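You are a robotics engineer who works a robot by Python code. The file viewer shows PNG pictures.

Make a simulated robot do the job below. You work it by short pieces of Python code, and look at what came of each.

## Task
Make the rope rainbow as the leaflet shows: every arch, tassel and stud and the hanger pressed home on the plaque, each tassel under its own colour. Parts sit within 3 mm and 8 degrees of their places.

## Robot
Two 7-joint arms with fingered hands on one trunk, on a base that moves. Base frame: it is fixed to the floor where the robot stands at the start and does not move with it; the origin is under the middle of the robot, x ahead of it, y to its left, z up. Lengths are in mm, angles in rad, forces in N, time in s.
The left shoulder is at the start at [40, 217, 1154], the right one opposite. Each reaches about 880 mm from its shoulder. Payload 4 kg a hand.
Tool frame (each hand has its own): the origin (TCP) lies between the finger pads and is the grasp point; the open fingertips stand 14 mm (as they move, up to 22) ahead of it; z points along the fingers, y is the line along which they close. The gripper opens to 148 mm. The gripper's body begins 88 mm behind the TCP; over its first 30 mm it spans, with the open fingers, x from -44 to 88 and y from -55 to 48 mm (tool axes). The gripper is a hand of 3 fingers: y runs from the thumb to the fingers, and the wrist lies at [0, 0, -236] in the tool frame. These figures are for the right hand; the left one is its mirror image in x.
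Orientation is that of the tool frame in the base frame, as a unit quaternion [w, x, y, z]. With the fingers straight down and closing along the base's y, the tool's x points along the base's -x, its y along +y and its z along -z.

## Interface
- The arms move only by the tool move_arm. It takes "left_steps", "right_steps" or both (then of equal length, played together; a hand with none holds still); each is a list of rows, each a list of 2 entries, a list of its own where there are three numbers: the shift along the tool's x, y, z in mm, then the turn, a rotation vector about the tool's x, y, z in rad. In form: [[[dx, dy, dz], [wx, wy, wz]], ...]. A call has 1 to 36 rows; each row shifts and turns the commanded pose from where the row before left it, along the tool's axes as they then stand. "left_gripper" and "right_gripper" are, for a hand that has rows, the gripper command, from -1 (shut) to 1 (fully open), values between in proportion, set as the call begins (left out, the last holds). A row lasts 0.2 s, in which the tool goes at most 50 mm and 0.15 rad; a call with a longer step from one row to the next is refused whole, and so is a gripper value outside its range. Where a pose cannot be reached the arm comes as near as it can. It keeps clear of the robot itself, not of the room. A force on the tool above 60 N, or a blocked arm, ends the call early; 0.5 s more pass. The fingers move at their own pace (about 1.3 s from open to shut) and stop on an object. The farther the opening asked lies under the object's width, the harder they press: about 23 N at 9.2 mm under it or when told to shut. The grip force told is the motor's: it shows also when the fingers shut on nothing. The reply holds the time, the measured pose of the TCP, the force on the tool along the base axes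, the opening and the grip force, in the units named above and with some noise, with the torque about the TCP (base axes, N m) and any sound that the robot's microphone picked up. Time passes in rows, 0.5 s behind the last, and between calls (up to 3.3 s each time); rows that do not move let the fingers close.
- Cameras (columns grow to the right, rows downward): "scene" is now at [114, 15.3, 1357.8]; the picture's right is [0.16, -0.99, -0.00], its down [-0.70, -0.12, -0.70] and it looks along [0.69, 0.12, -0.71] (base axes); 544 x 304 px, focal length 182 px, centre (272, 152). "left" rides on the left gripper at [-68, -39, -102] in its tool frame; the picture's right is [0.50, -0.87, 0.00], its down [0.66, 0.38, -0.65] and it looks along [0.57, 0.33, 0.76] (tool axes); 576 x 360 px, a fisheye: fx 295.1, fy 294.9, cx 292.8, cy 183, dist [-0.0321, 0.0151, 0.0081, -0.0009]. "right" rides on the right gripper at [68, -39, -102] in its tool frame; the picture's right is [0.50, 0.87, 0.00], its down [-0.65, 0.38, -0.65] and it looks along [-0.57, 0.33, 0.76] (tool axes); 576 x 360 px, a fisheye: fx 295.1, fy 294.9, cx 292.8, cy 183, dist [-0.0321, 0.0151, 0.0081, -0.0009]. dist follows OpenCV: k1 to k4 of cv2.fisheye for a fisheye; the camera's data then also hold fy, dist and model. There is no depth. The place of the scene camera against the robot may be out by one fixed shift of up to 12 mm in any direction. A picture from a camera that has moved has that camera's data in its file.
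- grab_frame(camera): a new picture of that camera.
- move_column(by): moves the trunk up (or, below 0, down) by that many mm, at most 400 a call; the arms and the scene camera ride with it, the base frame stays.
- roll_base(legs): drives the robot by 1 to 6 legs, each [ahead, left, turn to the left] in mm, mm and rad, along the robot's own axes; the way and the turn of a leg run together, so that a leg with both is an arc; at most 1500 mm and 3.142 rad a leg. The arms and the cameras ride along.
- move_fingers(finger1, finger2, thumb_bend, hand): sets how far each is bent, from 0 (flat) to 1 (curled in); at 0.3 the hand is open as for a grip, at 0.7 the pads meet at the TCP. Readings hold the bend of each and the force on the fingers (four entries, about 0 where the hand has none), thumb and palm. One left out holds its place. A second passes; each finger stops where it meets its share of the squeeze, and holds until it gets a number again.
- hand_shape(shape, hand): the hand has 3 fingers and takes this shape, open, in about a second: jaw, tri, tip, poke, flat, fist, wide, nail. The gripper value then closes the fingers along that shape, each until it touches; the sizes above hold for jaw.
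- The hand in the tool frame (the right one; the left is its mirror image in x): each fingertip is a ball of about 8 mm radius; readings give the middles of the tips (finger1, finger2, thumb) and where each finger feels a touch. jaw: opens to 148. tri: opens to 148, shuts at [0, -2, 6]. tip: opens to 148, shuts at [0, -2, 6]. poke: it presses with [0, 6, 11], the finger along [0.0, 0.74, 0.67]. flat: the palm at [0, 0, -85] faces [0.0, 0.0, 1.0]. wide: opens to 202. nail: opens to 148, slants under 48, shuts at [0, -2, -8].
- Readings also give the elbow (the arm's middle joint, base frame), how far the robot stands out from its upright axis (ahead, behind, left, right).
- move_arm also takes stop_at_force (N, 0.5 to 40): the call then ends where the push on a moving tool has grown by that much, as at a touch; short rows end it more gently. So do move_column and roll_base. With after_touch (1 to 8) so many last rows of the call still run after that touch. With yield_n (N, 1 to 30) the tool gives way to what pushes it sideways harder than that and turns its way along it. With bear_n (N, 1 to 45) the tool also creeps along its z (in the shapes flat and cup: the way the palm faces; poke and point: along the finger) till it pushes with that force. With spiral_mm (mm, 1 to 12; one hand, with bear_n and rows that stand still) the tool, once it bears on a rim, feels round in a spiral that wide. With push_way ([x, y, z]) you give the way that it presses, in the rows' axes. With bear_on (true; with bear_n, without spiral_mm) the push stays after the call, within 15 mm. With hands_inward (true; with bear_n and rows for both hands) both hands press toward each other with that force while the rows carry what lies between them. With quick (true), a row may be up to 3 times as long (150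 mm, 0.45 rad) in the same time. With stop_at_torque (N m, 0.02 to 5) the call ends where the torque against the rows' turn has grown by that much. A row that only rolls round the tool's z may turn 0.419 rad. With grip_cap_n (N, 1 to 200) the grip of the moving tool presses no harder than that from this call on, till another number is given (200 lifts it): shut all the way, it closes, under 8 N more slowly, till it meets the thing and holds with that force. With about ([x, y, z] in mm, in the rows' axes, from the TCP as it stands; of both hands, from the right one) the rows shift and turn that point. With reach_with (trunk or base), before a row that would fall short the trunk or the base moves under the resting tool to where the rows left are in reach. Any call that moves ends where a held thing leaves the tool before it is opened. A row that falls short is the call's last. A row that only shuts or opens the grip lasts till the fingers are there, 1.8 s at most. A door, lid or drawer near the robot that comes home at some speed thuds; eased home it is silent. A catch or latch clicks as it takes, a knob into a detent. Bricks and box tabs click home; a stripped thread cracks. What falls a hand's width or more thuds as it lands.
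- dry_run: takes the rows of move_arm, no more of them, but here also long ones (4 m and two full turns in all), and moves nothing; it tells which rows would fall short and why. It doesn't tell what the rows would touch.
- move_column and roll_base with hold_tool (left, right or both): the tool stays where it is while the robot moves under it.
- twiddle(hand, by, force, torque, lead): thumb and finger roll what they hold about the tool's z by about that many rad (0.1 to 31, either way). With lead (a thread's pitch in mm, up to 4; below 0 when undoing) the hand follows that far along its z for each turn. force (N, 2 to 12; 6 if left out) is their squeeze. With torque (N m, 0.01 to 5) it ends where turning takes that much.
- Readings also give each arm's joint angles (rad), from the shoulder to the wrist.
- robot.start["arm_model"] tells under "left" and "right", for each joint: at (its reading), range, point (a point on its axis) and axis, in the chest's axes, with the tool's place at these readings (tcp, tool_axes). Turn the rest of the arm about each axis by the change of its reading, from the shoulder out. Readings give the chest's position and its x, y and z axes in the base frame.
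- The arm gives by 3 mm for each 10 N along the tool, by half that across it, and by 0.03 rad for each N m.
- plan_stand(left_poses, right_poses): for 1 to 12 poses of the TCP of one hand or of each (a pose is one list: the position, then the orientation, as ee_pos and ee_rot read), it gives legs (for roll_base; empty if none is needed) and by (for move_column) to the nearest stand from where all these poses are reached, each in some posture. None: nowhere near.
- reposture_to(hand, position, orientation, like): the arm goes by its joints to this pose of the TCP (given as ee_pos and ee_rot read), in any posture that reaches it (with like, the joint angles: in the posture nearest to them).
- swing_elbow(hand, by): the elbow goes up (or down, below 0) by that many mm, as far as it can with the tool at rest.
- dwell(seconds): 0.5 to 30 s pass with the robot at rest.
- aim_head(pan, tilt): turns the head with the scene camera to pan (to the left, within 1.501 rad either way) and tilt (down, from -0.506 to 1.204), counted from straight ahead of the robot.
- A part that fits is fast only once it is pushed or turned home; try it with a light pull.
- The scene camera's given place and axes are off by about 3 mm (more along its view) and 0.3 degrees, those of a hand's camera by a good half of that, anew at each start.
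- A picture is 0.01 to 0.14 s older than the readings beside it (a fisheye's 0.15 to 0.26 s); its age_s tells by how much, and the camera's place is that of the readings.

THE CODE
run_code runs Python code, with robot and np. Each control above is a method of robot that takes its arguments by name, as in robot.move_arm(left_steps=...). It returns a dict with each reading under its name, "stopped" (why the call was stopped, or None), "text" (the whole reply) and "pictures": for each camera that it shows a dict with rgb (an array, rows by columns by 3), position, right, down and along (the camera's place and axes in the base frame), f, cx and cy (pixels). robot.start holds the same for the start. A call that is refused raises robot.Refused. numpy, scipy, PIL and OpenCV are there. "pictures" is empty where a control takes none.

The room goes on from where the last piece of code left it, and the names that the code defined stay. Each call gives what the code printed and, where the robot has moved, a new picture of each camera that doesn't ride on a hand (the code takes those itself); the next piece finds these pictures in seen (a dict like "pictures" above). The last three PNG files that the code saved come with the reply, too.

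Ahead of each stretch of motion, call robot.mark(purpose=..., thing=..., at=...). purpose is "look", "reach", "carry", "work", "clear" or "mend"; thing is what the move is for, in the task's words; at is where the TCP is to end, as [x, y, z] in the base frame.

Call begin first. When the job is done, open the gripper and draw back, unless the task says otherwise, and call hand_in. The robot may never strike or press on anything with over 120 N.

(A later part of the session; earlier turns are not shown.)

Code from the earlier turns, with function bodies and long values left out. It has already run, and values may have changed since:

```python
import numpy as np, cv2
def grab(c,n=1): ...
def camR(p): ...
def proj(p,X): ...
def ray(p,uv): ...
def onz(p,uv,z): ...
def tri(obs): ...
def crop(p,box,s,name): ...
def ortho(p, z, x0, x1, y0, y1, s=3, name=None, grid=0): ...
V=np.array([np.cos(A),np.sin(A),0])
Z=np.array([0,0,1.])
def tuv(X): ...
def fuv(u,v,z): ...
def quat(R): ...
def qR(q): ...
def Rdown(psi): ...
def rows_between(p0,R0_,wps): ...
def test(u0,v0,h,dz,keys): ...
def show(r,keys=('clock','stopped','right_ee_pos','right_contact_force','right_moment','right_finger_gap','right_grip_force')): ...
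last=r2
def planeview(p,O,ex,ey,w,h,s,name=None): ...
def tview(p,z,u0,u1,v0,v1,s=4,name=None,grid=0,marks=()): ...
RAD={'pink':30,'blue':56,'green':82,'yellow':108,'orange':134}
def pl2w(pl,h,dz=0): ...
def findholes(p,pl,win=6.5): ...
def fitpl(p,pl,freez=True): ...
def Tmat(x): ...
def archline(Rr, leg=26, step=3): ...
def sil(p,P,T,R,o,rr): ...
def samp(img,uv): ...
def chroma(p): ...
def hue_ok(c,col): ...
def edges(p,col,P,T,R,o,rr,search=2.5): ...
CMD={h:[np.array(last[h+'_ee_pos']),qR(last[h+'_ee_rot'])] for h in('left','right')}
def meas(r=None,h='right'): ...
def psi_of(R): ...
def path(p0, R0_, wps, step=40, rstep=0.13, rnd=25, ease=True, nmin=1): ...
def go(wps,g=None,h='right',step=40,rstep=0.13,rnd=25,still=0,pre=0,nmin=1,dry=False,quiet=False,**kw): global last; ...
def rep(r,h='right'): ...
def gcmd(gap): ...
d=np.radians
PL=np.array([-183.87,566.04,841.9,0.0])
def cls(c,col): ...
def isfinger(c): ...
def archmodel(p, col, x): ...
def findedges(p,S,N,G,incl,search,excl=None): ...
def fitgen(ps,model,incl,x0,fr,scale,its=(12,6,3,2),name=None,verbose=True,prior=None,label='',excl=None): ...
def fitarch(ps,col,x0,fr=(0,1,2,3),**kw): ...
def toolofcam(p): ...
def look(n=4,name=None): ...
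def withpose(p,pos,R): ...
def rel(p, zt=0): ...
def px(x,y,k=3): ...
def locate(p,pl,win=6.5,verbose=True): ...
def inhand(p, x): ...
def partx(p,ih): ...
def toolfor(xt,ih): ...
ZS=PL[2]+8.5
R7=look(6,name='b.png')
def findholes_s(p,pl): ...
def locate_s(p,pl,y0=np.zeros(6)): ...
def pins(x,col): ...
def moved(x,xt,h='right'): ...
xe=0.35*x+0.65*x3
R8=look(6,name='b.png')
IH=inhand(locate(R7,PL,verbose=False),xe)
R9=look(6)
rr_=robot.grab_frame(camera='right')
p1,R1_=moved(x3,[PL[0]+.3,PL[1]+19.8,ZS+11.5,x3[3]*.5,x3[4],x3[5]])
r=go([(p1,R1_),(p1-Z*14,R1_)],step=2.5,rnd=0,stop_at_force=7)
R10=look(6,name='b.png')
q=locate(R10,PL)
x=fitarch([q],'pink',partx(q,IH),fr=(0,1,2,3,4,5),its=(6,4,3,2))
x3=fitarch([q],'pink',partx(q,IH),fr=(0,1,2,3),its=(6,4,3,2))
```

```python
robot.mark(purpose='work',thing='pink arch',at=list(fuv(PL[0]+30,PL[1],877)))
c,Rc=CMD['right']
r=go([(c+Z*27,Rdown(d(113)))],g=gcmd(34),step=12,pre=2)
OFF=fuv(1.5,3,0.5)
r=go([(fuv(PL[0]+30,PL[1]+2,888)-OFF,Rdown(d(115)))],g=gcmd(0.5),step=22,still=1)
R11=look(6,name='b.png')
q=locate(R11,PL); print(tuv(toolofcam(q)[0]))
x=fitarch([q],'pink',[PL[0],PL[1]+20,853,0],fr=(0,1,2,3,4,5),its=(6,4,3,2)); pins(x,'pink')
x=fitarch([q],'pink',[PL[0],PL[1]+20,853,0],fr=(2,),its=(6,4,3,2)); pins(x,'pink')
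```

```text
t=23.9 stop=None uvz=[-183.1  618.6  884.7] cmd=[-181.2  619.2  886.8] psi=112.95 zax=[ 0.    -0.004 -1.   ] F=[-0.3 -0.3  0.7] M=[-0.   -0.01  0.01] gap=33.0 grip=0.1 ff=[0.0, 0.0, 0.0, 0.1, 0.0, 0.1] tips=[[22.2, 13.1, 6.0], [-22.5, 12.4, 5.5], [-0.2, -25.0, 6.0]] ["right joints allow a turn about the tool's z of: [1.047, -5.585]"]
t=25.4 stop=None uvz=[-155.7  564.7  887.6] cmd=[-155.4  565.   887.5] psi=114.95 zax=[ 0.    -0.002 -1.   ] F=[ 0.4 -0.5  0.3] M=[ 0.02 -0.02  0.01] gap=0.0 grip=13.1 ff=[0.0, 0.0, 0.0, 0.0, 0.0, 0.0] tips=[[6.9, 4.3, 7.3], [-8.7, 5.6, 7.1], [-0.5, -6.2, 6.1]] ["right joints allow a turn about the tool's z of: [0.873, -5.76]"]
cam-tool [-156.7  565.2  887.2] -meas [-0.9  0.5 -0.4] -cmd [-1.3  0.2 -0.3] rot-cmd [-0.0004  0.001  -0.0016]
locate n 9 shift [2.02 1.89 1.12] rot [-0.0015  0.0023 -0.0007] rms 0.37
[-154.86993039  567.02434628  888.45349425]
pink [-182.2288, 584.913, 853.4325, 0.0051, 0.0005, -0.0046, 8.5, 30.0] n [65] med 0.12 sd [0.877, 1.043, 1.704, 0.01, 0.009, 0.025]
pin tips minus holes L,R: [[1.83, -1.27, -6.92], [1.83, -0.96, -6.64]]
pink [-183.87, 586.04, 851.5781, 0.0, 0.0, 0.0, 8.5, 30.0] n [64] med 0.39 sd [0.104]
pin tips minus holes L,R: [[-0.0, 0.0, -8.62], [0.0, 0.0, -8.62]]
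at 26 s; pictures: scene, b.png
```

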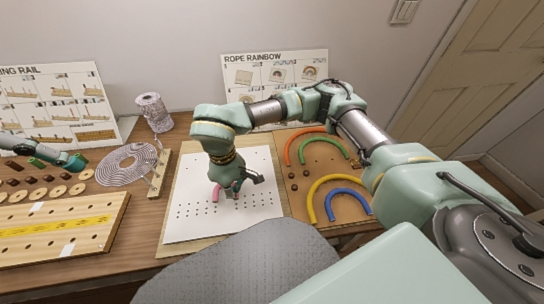

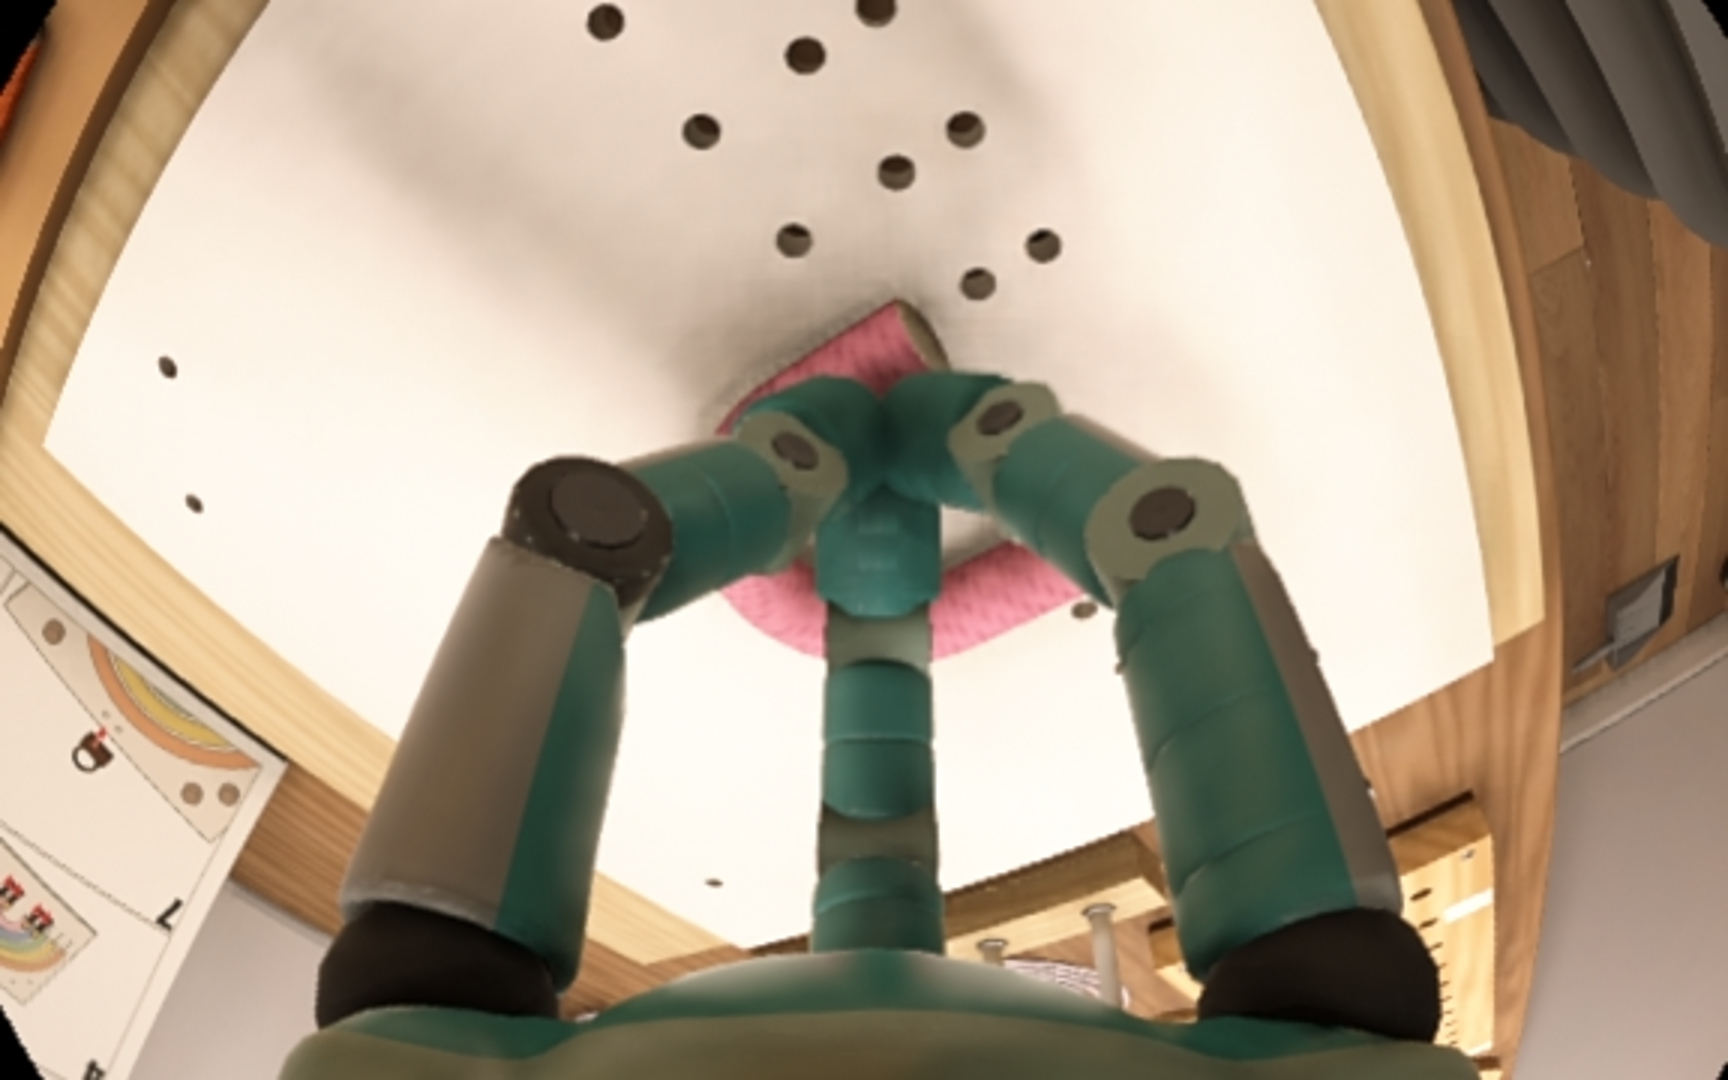

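```python
c,Rc=CMD['right']
r=go([(c+fuv(1,1,-6),Rc),(c+fuv(1,1,-22),Rc)],step=4,rnd=0,stop_at_force=25)
print(r.get('right_touch'))
R12=look(6,name='b.png')
q=locate(R12,PL); print(tuv(toolofcam(q)[0]))
x=fitarch([q],'pink',[PL[0],PL[1]+20,852,0],fr=(0,1,2,3,4,5),its=(6,4,3,2)); pins(x,'pink')
x=fitarch([q],'pink',[PL[0],PL[1]+20,852,0],fr=(2,5),its=(6,4,3,2)); pins(x,'pink')
q=locate(R11,PL);x=fitarch([q],'pink',[PL[0],PL[1]+20,852,0],fr=(2,5),its=(6,4,3,2)); pins(x,'pink')
```

```text
t=27.7 stop=stopped in row 7 (right hand): the force on the tool changed by as much as was asked; the commanded pose now lies on the row's line, as far along as the tool got uvz=[-154.7  565.3  879.4] cmd=[-154.7  565.3  879.4] psi=115.05 zax=[ 0.    -0.004 -1.   ] F=[-0.  -0.1  2.1] M=[-0.01  0.01  0.02] gap=0.0 grip=17.9 ff=[0.0, 0.1, 0.1, 0.0, 0.1, 0.0] tips=[[5.3, 4.0, 5.2], [-6.4, 3.9, 6.2], [0.0, -5.2, 5.4]] ["right joints allow a turn about the tool's z of: [0.873, -5.76]", 'heard: snap', "stopped in row 7 (right hand): the force on the tool changed by as much as was asked; the commanded pose now lies on the row's line, as far along as the tool got"]
None
cam-tool [-155.   567.1  879.7] -meas [-0.3  1.8  0.3] -cmd [-0.3  1.8  0.3] rot-cmd [ 0.0013  0.0006 -0.0031]
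locate n 10 shift [1.25 1.2  0.06] rot [-0.002   0.002   0.0002] rms 0.41
[-153.94173066  568.12018573  879.79093117]
pink [-181.3181, 583.5709, 855.2352, 0.0183, -0.0077, -0.0318, 8.5, 30.0] n [59] med 0.16 sd [0.882, 1.163, 1.708, 0.014, 0.009, 0.025]
pin tips minus holes L,R: [[3.52, -3.15, -5.75], [3.48, -2.04, -3.85]]
pink [-183.87, 586.04, 851.6573, 0.0, 0.0, 0.0025, 8.5, 30.0] n [58] med 0.32 sd [0.21, 0.008]
pin tips minus holes L,R: [[-0.05, 0.0, -8.47], [-0.05, 0.0, -8.62]]
locate n 9 shift [2.02 1.89 1.12] rot [-0.0015  0.0023 -0.0007] rms 0.37
pink [-183.87, 586.04, 850.5688, 0.0, 0.0, 0.035, 8.5, 30.0] n [63] med 0.47 sd [0.245, 0.009]
pin tips minus holes L,R: [[-0.62, 0.0, -8.57], [-0.66, 0.0, -10.67]]
at 28 s; pictures: scene, b.png
```

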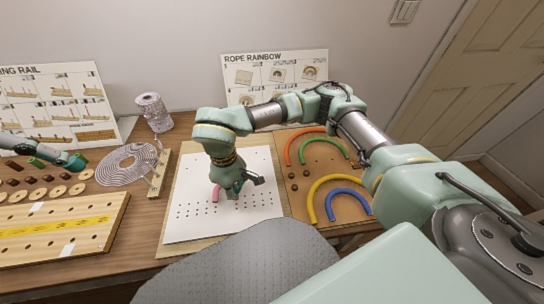

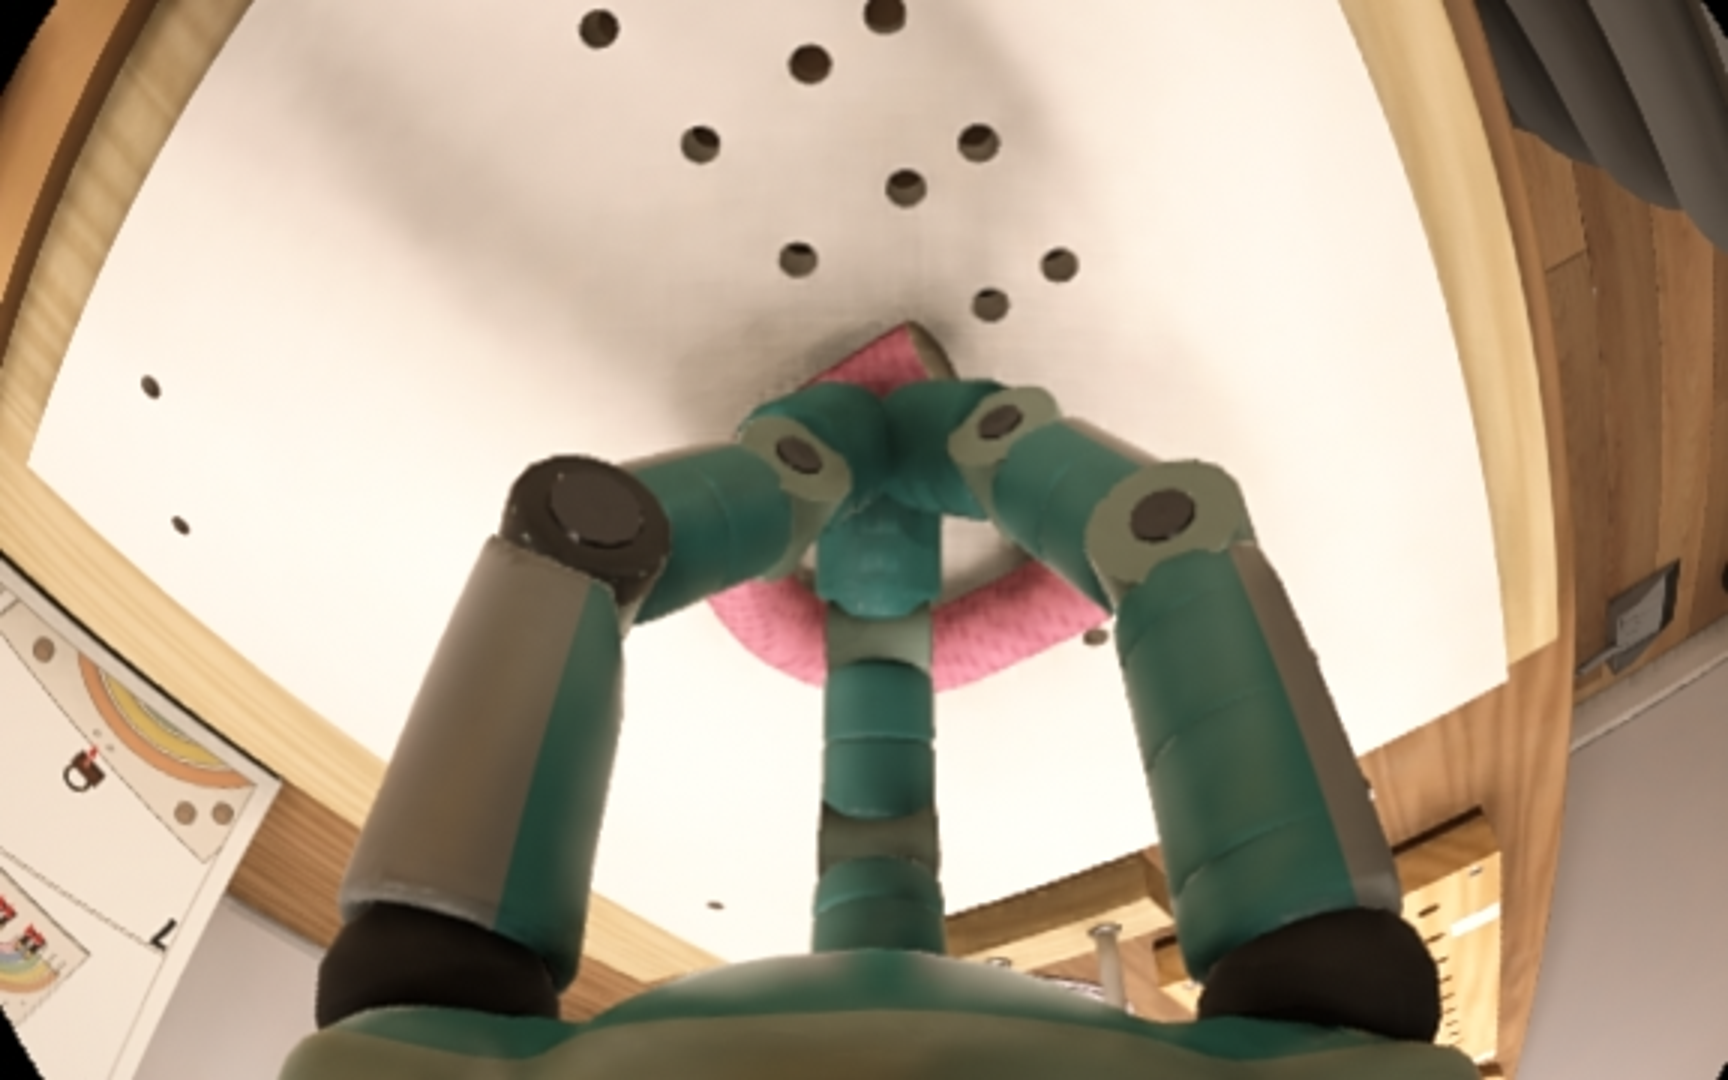

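```python
def sounds(r): return [l for l in r['text'].split('\n') if l.startswith('heard')]
robot.mark(purpose='work',thing='pink arch',at=list(fuv(PL[0]-30,PL[1],879)))
c,Rc=CMD['right']
r=go([(c+fuv(-5,0,9),Rc),(c+fuv(-55,0,9),Rc),(c+fuv(-60,0,5),Rc)],step=25,rnd=8,quiet=True)
c,Rc=CMD['right']
r=go([(c-Z*16,Rc)],step=4,rnd=0,stop_at_force=25)
R13=look(6,name='b.png')
q=locate(R13,PL); print(tuv(toolofcam(q)[0]))
x=fitarch([q],'pink',[PL[0],PL[1]+20,852,0],fr=(0,1,2,3,4,5),its=(6,4,3,2)); pins(x,'pink')
x=fitarch([q],'pink',[PL[0],PL[1]+20,852,0],fr=(2,5),its=(6,4,3,2)); pins(x,'pink')
```

```text
t=30.3 stop=None uvz=[-216.8  565.6  879.7] cmd=[-214.7  565.3  868.4] psi=114.95 zax=[-0.004  0.004 -1.   ] F=[ 1.3  1.4 23.6] M=[ 0.03 -0.08  0.02] gap=0.0 grip=17.9 ff=[0.0, 0.0, 0.0, 0.0, 0.1, 0.0] tips=[[5.3, 4.0, 5.2], [-6.4, 3.9, 6.2], [0.0, -5.2, 5.4]] ["right joints allow a turn about the tool's z of: [0.873, -5.76]"]
cam-tool [-214.1  566.8  879. ] -meas [ 2.7  1.2 -0.7] -cmd [ 0.6  1.5 10.6] rot-cmd [ 0.0075  0.006  -0.0046]
locate n 7 shift [-0.49  2.31  0.09] rot [-0.0006  0.0012  0.0003] rms 0.69
[-214.7091691   569.03071792  879.17536765]
pink [-183.8195, 586.1459, 850.8236, -0.0102, 0.0212, -0.0306, 8.5, 30.0] n [113] med 0.39 sd [0.096, 0.182, 0.323, 0.003, 0.006, 0.007]
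pin tips minus holes L,R: [[0.43, 0.82, -10.71], [0.39, 0.17, -8.87]]
pink [-183.87, 586.04, 851.252, 0.0, 0.0, -0.0382, 8.5, 30.0] n [107] med 0.51 sd [0.142, 0.007]
pin tips minus holes L,R: [[0.72, 0.0, -10.08], [0.68, 0.0, -7.79]]
at 30 s; pictures: scene, b.png
```

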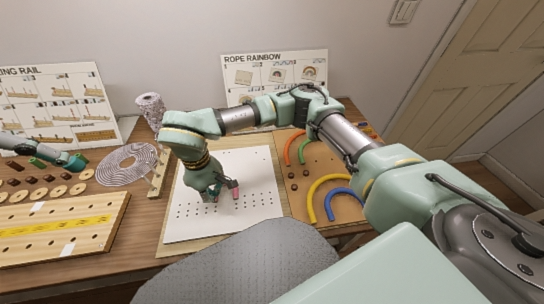

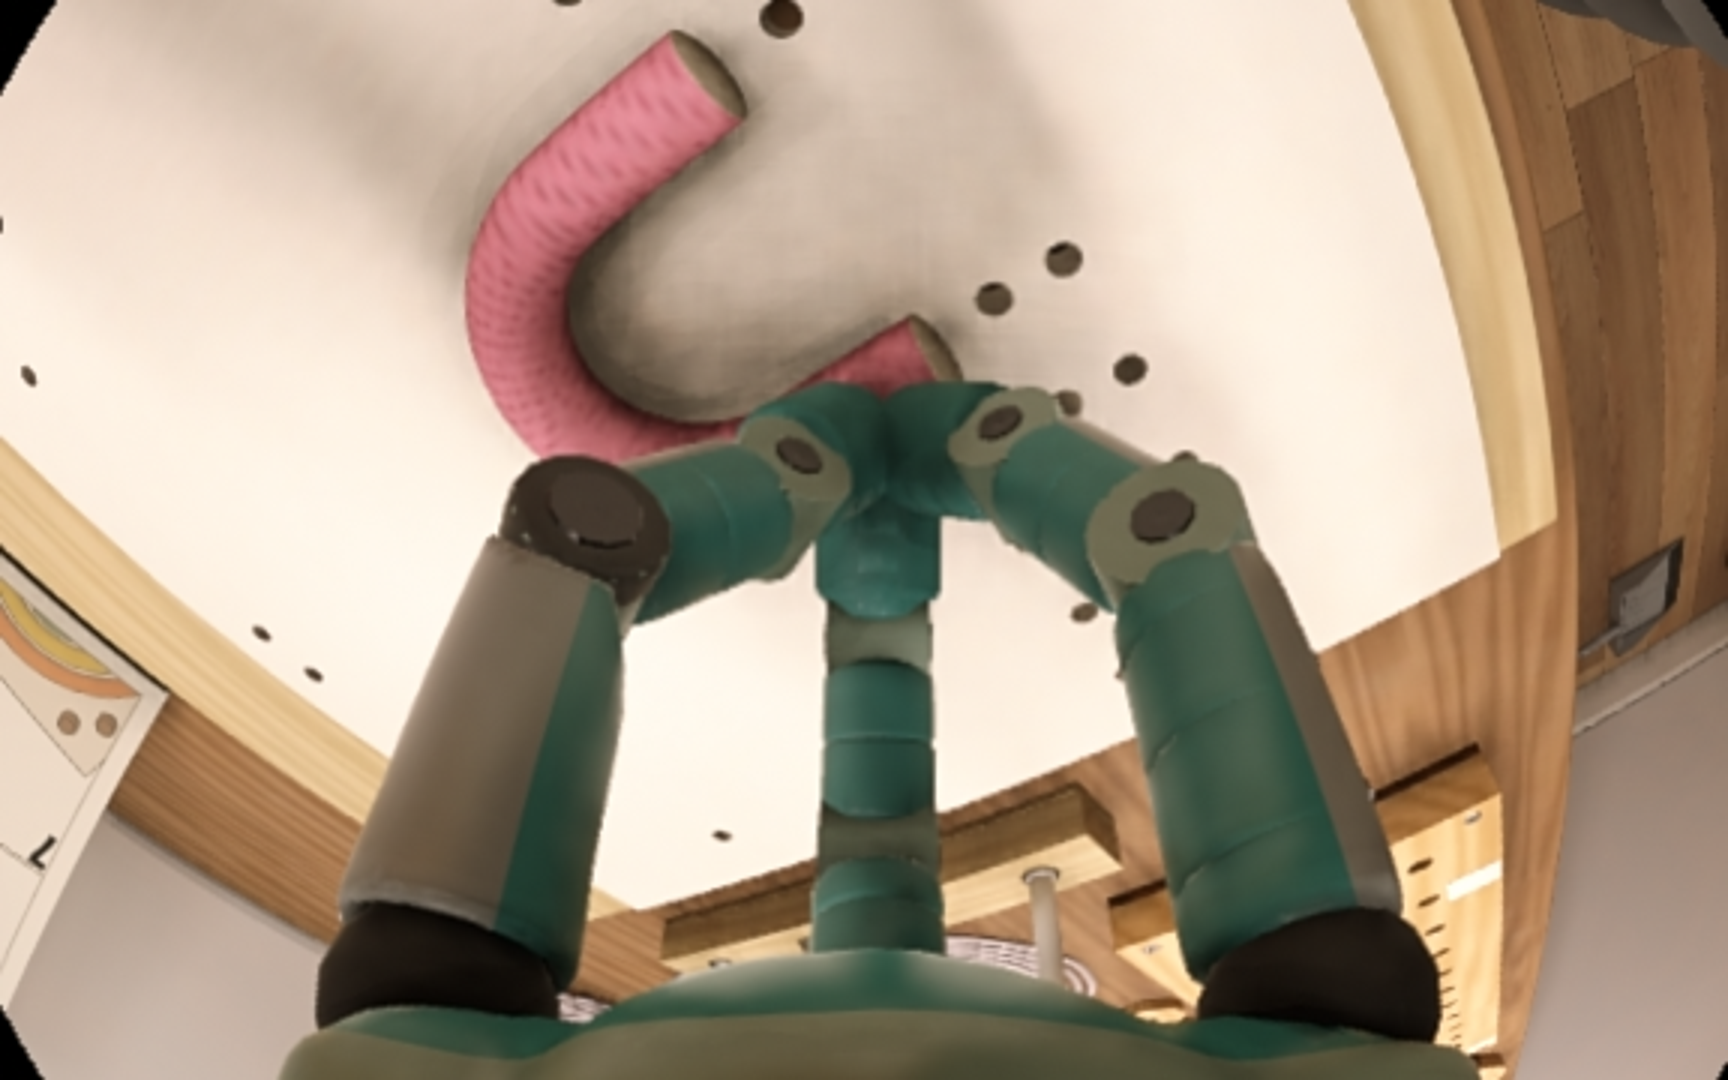

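```python
c,Rc=CMD['right']
r=go([(c-Z*4.5,Rc)],step=3,rnd=0,ease=False) if False else go([(c-Z*4.5,Rc)],step=4.5,rnd=0)
R14=look(4)
q=locate(R14,PL); print(tuv(toolofcam(q)[0]))
x=fitarch([q],'pink',[PL[0],PL[1]+20,852,0],fr=(2,4,5),its=(6,4,3,2)); pins(x,'pink')
print(last['right_joint angles'])
```

```text
t=30.9 stop=None uvz=[-216.8  565.5  879.5] cmd=[-214.7  565.3  863.9] psi=114.80 zax=[-0.008  0.007 -1.   ] F=[ 1.2  0.7 34.5] M=[ 0.01 -0.16  0.  ] gap=0.0 grip=17.9 ff=[43.9, 0.0, 0.1, 0.0, 0.0, 0.0] tips=[[5.3, 4.0, 5.2], [-6.4, 3.9, 6.2], [0.0, -5.2, 5.4]] ["right joints allow a turn about the tool's z of: [0.873, -5.76]"]
cam-tool [-215.6  566.6  877.9] -meas [ 1.3  1.1 -1.6] -cmd [-0.9  1.3 14. ] rot-cmd [ 0.0115  0.0076 -0.0052]
locate n 7 shift [0.88 2.42 0.89] rot [-0.0016  0.0006 -0.0001] rms 0.74
[-214.74997202  568.90052279  878.77738458]
pink [-183.87, 586.04, 850.7363, 0.0, 0.0286, -0.0205, 8.5, 30.0] n [113] med 0.48 sd [0.147, 0.005, 0.007]
pin tips minus holes L,R: [[0.38, 0.55, -10.64], [0.37, 0.51, -9.41]]
[1.395, 0.244, -1.499, 1.908, -2.407, 2.023, 2.407]
at 31 s; pictures: scene
```

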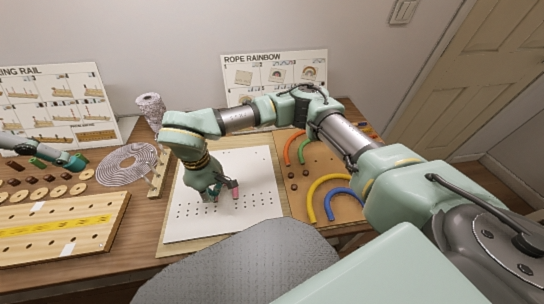

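```python
def arcpath(p0,psi0,p1,psi1,zmid,n=6,up=25):
    out=[]
    for k in range(1,n+1):
        f=k/n; p=p0+(p1-p0)*f; p=p.copy(); p[2]=p0[2]+(p1[2]-p0[2])*f+ (zmid-(p0[2]+p1[2])/2)*np.sin(np.pi*f)
        out.append((p,Rdown(psi0+(psi1-psi0)*f)))
    return out
c,Rc=CMD['right']
def rgrip(Rr,dd=15.5):
    ri,ro=Rr-dd,Rr+dd
    r=(-3*ri+np.sqrt(9*ri*ri+12*(ro*ro-ri*ri)))/6
    return ri+r,r
print({k:np.round(rgrip(v),1) for k,v in RAD.items()})
hov=fuv(160.5,481+rgrip(56)[0]-2,900)
p0=c+Z*45
wps=[(p0,Rdown(d(118)))]+arcpath(p0,d(118),hov,d(360),945)
go(wps,rstep=0.145,dry=True)
go(wps+[(fuv(160,819+4,900),Rdown(d(360))),(fuv(160,819+4,860),Rdown(d(360))),(fuv(-184,725,880),Rdown(d(360)))],rstep=.6,step=150,dry=True)
```

```text
{'pink': array([33.2, 18.7]), 'blue': array([59.8, 19.3]), 'green': array([86.2, 19.7]), 'yellow': array([112.4,  19.9]), 'orange': array([138.5,  20. ])}
32 right hand would fall short: row 24, 26, 27, 29, 30, 31 (row 24: joint 4 at its end (1 is at the shoulder); short by 6.0 mm and 0.052 rad; the last pose is in reach with the trunk moved by 50.0 mm; with reach_with the robot looks for a place from which the rows are in reach)
right fingertips at the last pose, as now bent (base frame): [[562.0, 17.0, 891.0], [565.0, 7.0, 891.0], [555.0, 10.0, 891.0]]
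13 right hand would fall short: row 7, 8 (row 7: joint 4 at its end (1 is at the shoulder); short by 51.0 mm and 0.559 rad; another posture of the arm reaches the last pose; with reach_with the robot looks for a place from which the rows are in reach)
right fingertips at the last pose, as now bent (base frame): [[636.0, 402.0, 873.0], [640.0, 391.0, 873.0], [629.0, 394.0, 873.0]]
at 31 s; pictures: scene
```

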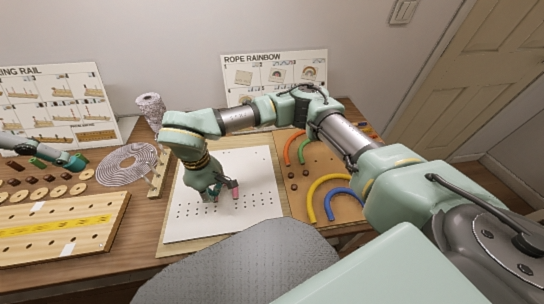

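```python
robot.mark(purpose='clear',thing='pink arch',at=list(CMD['right'][0]+Z*80))
r=robot.move_column(by=80); last=r; rep(r)
CMD['right'][0]=CMD['right'][0]+Z*80; CMD['left'][0]=CMD['left'][0]+Z*80
R15=look(6,name='b.png'); q=locate(R15,PL); print(tuv(toolofcam(q)[0]))
x=fitarch([q],'pink',[PL[0],PL[1]+20,851,0],fr=(0,1,2,3),its=(6,4,3,2)); pins(x,'pink')
c,Rc=CMD['right']
hov=fuv(160.5,481+rgrip(56)[0]-2,895)
wps=arcpath(c,d(115),hov,d(360),935)
for i,w in enumerate(wps): w[0][:]+=V*25*np.sin(np.pi*(i+1)/6)
go(wps,rstep=0.145,dry=True)
go(wps+[(fuv(160,819+4,900),Rdown(d(360))),(fuv(160,819+4,860),Rdown(d(360))),(fuv(-184,725,880),Rdown(d(360)))],rstep=.6,step=150,dry=True)
```

```text
t=32.5 stop=None uvz=[-213.7  564.3  941.9] cmd=[-214.7  565.3  863.9] psi=114.80 zax=[-0.002 -0.004 -1.   ] F=[-0.7  0.3 -0.4] M=[ 0.04 -0.   -0.02] gap=0.0 grip=17.8 ff=[0.1, 0.0, 0.0, 0.0, 0.0, 0.0] tips=[[5.3, 4.0, 5.2], [-6.4, 3.9, 6.2], [0.0, -5.2, 5.4]] []
cam-tool [-214.   567.4  943.1] -meas [-0.3  3.1  1.2] -cmd [ 0.7  2.  -0.8] rot-cmd [ 0.0035  0.0023 -0.0049]
locate n 13 shift [0.41 0.63 0.24] rot [-0.0015  0.0009  0.0016] rms 0.6
[-213.75773854  567.73570906  943.33226122]
pink [-183.4816, 584.9817, 854.2854, -0.0009, 0.0, 0.0, 8.5, 30.0] n [162] med 0.33 sd [0.083, 0.145, 0.28, 0.004]
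pin tips minus holes L,R: [[0.37, -1.03, -5.91], [0.37, -1.08, -5.91]]
31 every row is in reach
right fingertips at the last pose, as now bent (base frame): [[562.0, 17.0, 887.0], [565.0, 7.0, 887.0], [555.0, 10.0, 887.0]]
13 every row is in reach
right fingertips at the last pose, as now bent (base frame): [[636.0, 402.0, 874.0], [640.0, 391.0, 874.0], [629.0, 394.0, 874.0]]
at 33 s; pictures: scene, b.png
```

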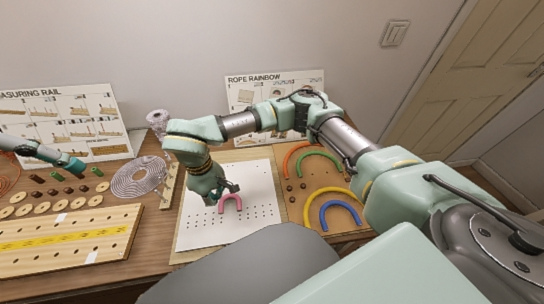

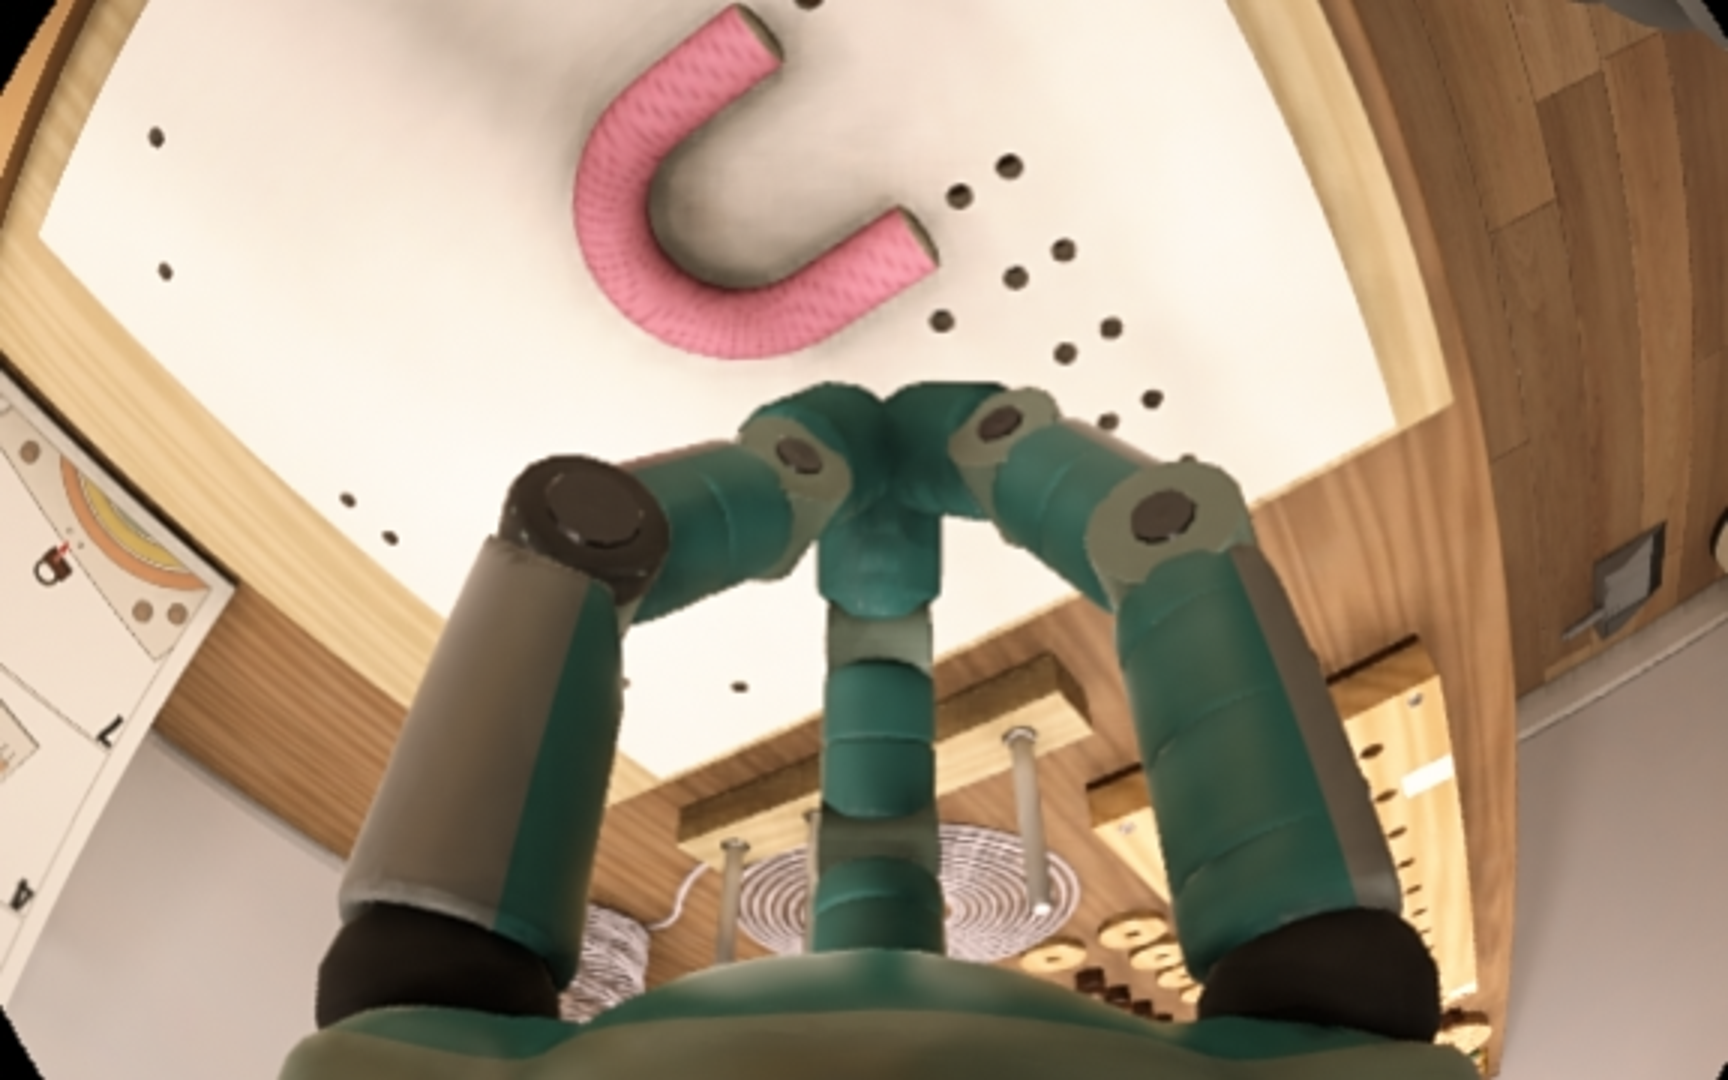

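```python
qs=[locate(p,PL,verbose=False) for p in (R11,R12,R13,R14,R15)]
x=fitarch(qs,'pink',[PL[0],PL[1]+20,851,0],fr=(0,1,2,3,6,7),its=(4,3,2))
x=fitarch(qs,'pink',[PL[0],PL[1]+20,851,0],fr=(2,6,7),its=(4,3,2))
x=fitarch(qs[-1:],'pink',[PL[0],PL[1]+20,851,0],fr=(0,1,2,3,6,7),its=(4,3,2))
robot.mark(purpose='reach',thing='blue arch',at=list(fuv(160.5,539,861)))
r=go(wps,g=gcmd(38),rstep=0.145,still=1)
R16=look(6,name='b.png')
xb=fitarch([R16],'blue',[161.5,481,847.5,0],fr=(0,1,2,3),name='a.png')
xb=fitarch([R16],'blue',[161.5,481,847.5,0],fr=(0,1))
xy=fitarch([R16],'yellow',[161.5,481,847.5,0],fr=(0,1,2,3))
```

```text
pink [-183.8564, 586.3731, 850.8929, 0.0004, 0.0, 0.0, 8.8444, 30.7894] n [63, 59, 108, 112, 163] med 0.34 sd [0.041, 0.107, 0.117, 0.002, 0.028, 0.115]
pink [-183.87, 586.04, 851.0671, 0.0, 0.0, 0.0, 8.8889, 30.5076] n [64, 58, 105, 105, 163] med 0.31 sd [0.062, 0.027, 0.057]
pink [-183.6127, 585.5572, 852.721, -0.0001, 0.0, 0.0, 8.7493, 30.4257] n [162] med 0.28 sd [0.088, 0.319, 0.596, 0.004, 0.075, 0.263]
t=40.0 stop=None uvz=[159.4 536.7 892.5] cmd=[160.5 538.8 895. ] psi=359.48 zax=[-0.002  0.003 -1.   ] F=[-0.1 -0.5  0.5] M=[-0.01  0.   -0.01] gap=38.3 grip=0.2 ff=[0.1, 0.0, 0.1, 0.0, 0.0, 0.0] tips=[[22.5, 13.5, 5.9], [-23.1, 13.0, 6.0], [0.1, -26.5, 5.4]] ["right joints allow a turn about the tool's z of: [5.236, -0.873]"]
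cam-tool [160.3 537.9 894.1] -meas [0.8 1.1 1.6] -cmd [-0.2 -1.  -0.9] rot-cmd [ 0.0019  0.0021 -0.0095]
blue [164.0916, 478.9955, 848.2034, -0.0113, 0.0, 0.0, 8.5, 30.0] n [116] med 0.29 sd [0.188, 0.143, 0.384, 0.005]
blue [164.3673, 479.2073, 847.5, 0.0, 0.0, 0.0, 8.5, 30.0] n [119] med 0.39 sd [0.076, 0.065]
yellow [150.9328, 481.0405, 869.1621, 0.3135, 0.0, 0.0, 8.5, 30.0] n [20] med 0.16 sd [6.856, 2.596, 6.592, 0.04]
at 40 s; pictures: scene, b.png, a.png
```

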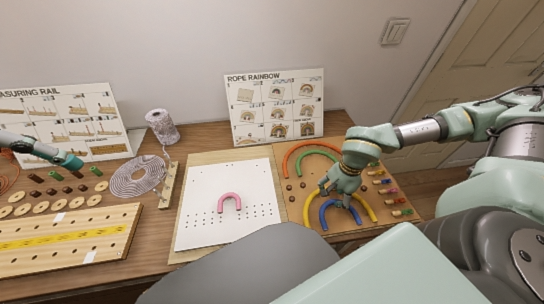

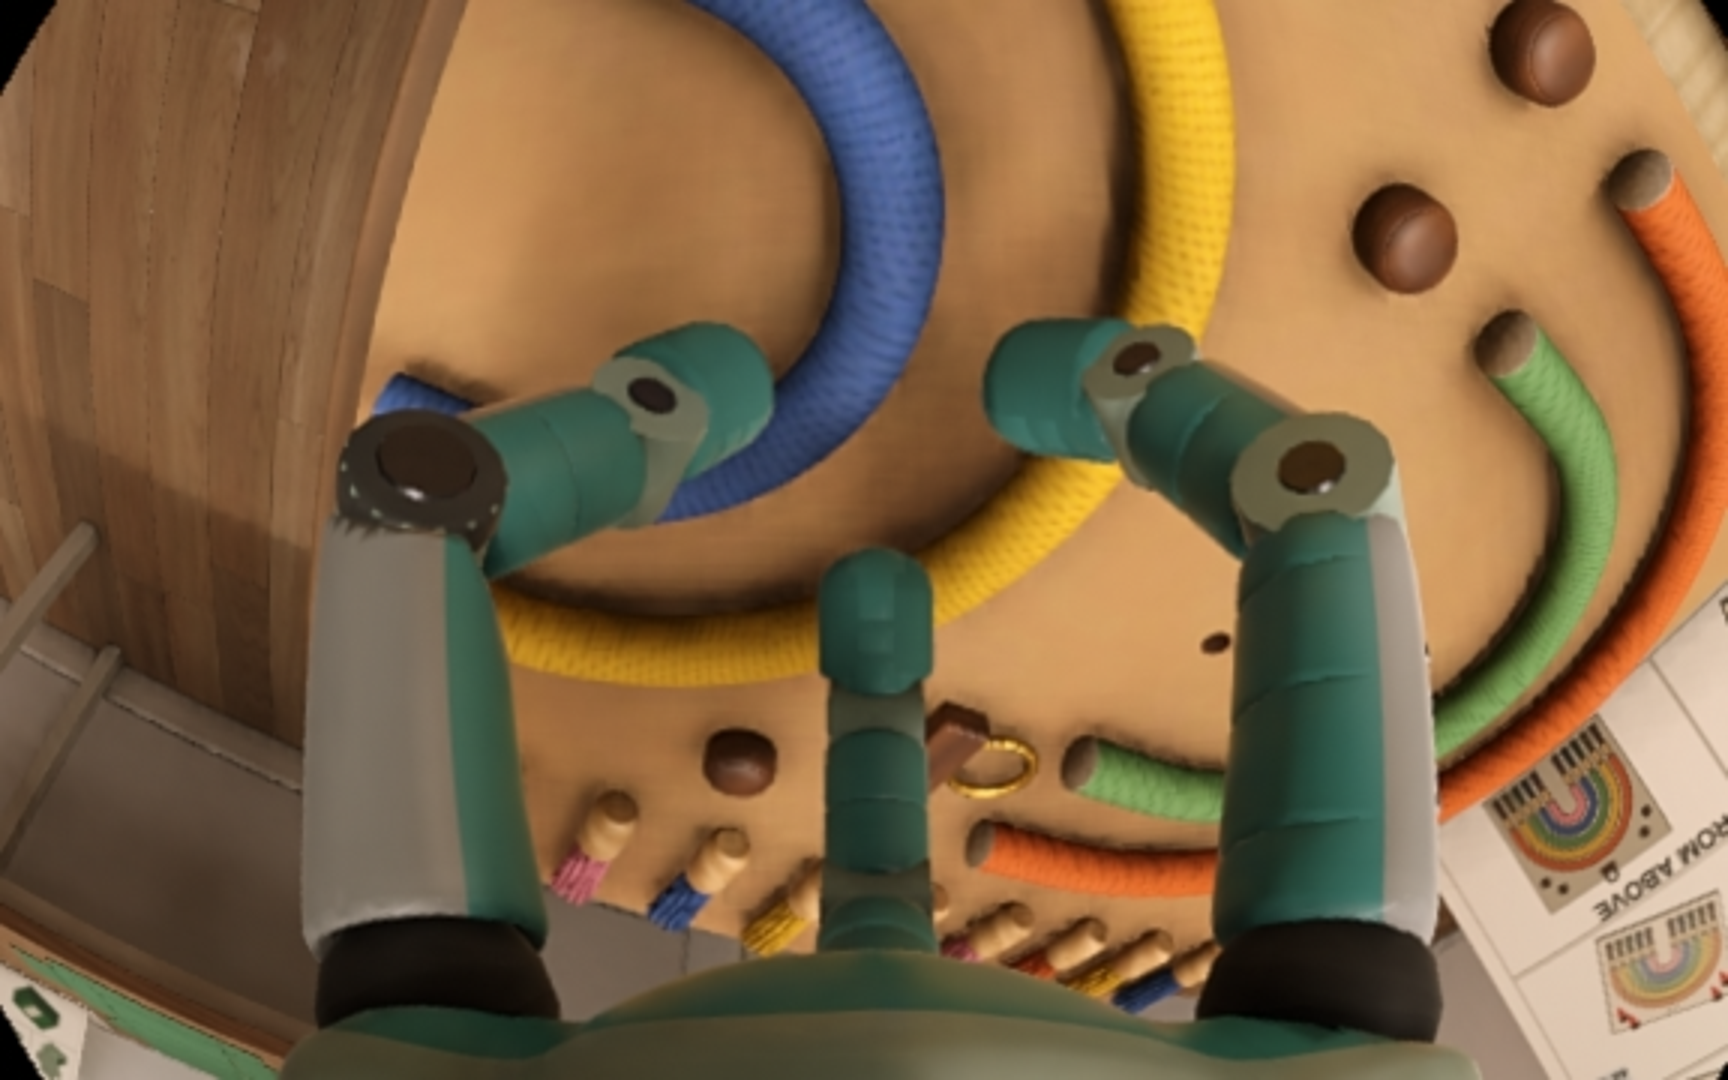

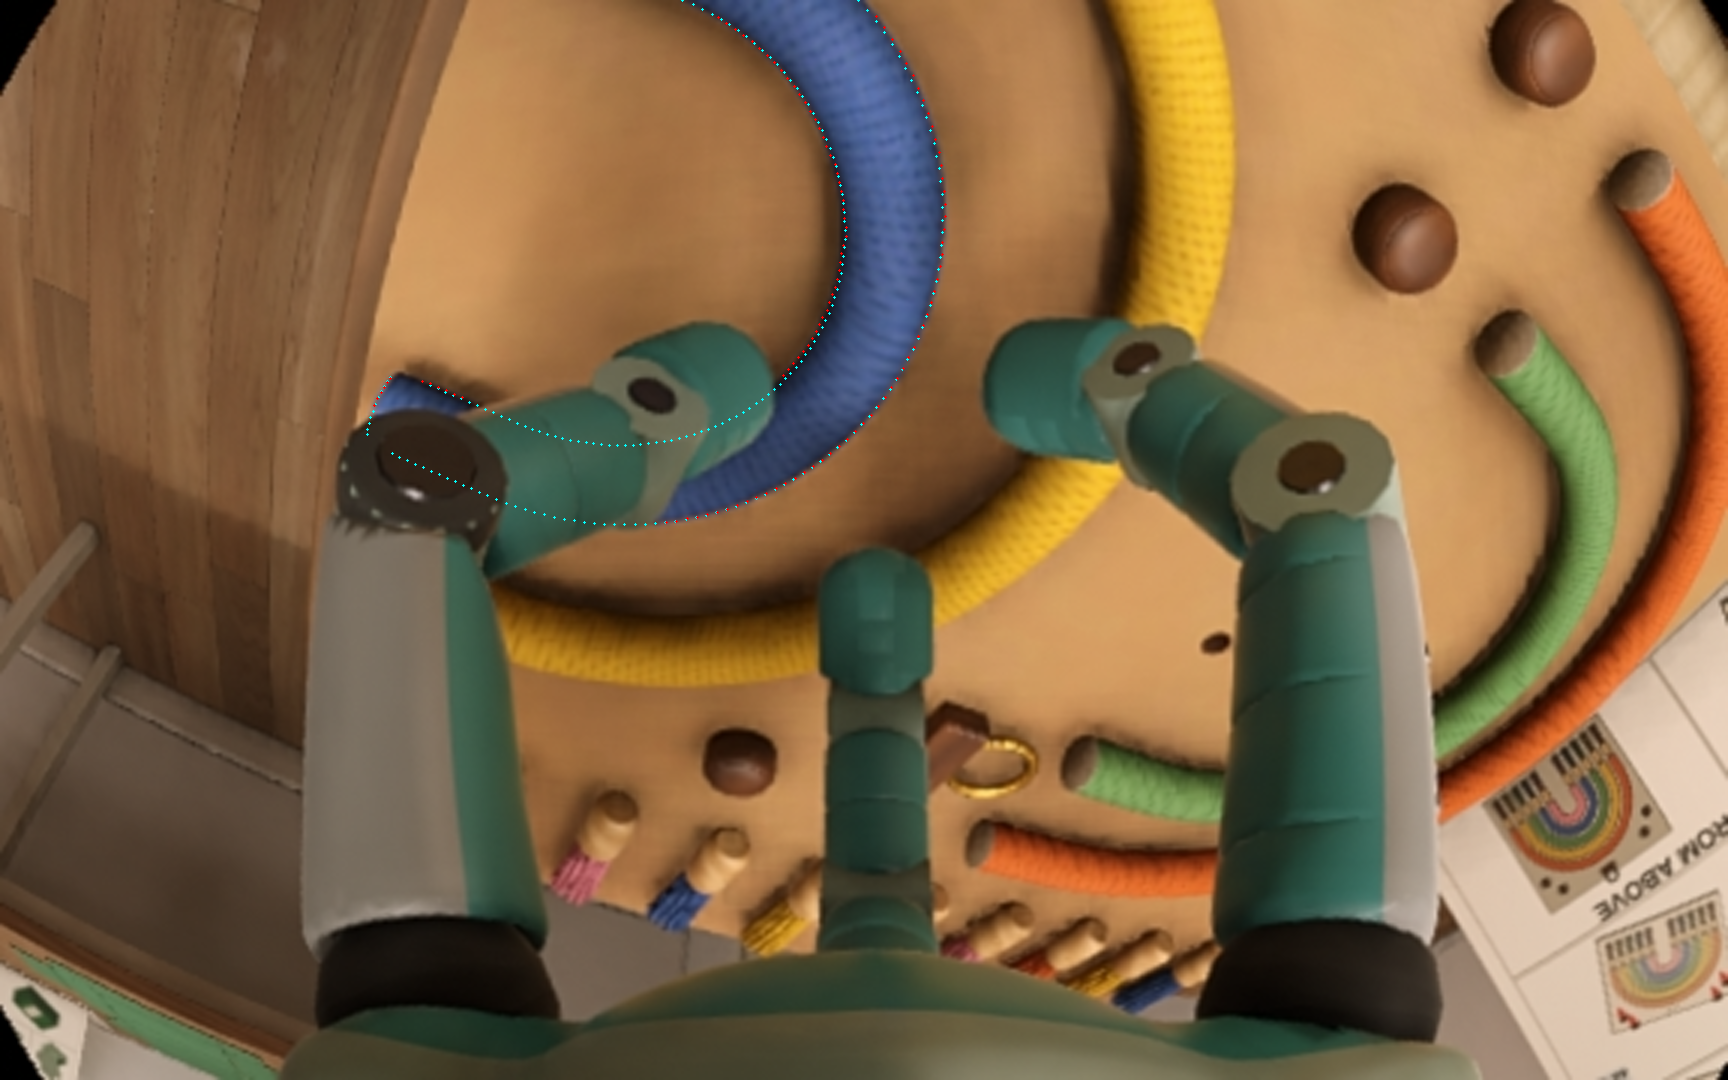

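```python
RR,LEG=8.85,30.4; ZS=851.0
def pins(x,col):
    R,o=Tmat(x[:6]); P=tuv(np.array([[s*RAD[col],-20,-19] for s in(-1,1)])@R.T+o)
    print('pin tips minus holes L,R:',(P-tuv(pl2w(PL,[[-RAD[col],0],[RAD[col],0]]))).round(2).tolist()); return P
def cls(c,col):
    c=np.array(c,float)+2; R_,G,B=c[...,0],c[...,1],c[...,2]
    if col=='pink': return (B>0.9*G)&(R_>1.2*G)&(R_>70)
    if col=='blue': return (B>1.12*G)&(B>1.2*R_)
    if col=='green': return (G>1.02*R_)&(B<0.78*G)&(G>35)
    if col=='yellow': return (B<0.42*G)&(G>0.62*R_)&(G<R_)&(R_>70)
    if col=='orange': return (G<0.585*R_)&(B<0.62*G)&(R_>70)
c,Rc=CMD['right']
Rg=Rdown(0.006)
r=go([(c+fuv(2.5,1.1,-14),Rg),(c+fuv(2.5,1.1,-33.5),Rg)],step=14,rnd=5)
R17=look(4)
xb=fitarch([rel(R17)],'blue',[2,-60,-13,0],fr=(0,1,2,3))
r=go([CMD['right']],g=-1,grip_cap_n=22)
print(r.get('right_touch'))
R18=look(4,name='b.png')
xb=fitarch([rel(R18)],'blue',xb,fr=(0,1,2,3),name='a.png')
```

```text
t=41.1 stop=None uvz=[162.3 536.8 859.7] cmd=[163.  539.9 861.5] psi=0.06 zax=[-0.003  0.    -1.   ] F=[ 0.4 -1.  -0.6] M=[ 0.    0.   -0.02] gap=38.3 grip=0.1 ff=[0.0, 0.0, 0.0, 0.1, 0.0, 0.0] tips=[[22.5, 13.5, 5.9], [-23.1, 13.0, 6.0], [0.1, -26.5, 5.4]] ["right joints allow a turn about the tool's z of: [5.236, -1.047]"]
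cam-tool [163.8 537.1 859.1] -meas [ 1.5  0.3 -0.6] -cmd [ 0.8 -2.8 -2.4] rot-cmd [ 0.0008  0.0019 -0.0079]
blue [2.2448, -59.042, -14.4504, 0.0062, 0.0, 0.0, 8.85, 30.4] n [146] med 0.14 sd [0.087, 0.081, 0.169, 0.003]
t=42.5 stop=None uvz=[162.3 537.  859.7] cmd=[163.  539.9 861.5] psi=0.06 zax=[-0.003  0.    -1.   ] F=[ 0.7  0.2 -0.4] M=[ 0.05 -0.03 -0.01] gap=18.5 grip=22.0 ff=[12.9, 12.6, 0.0, 0.1, 20.5, 0.0] tips=[[5.1, 8.5, 2.4], [-3.8, 7.7, 1.9], [-0.3, -17.1, 6.5]] ["right joints allow a turn about the tool's z of: [5.236, -1.047]"]
[[4.5, 2.9, 6.2], [-3.2, 2.1, 5.8], [-0.3, -13.8, 6.3]]
cam-tool [163.9 537.3 859.1] -meas [ 1.5  0.3 -0.6] -cmd [ 0.9 -2.6 -2.4] rot-cmd [ 0.001   0.0023 -0.0082]
blue [1.4477, -59.8667, -12.0651, 0.0044, 0.0, 0.0, 8.85, 30.4] n [106] med 0.16 sd [0.099, 0.098, 0.179, 0.003]
at 43 s; pictures: scene, b.png, a.png
```

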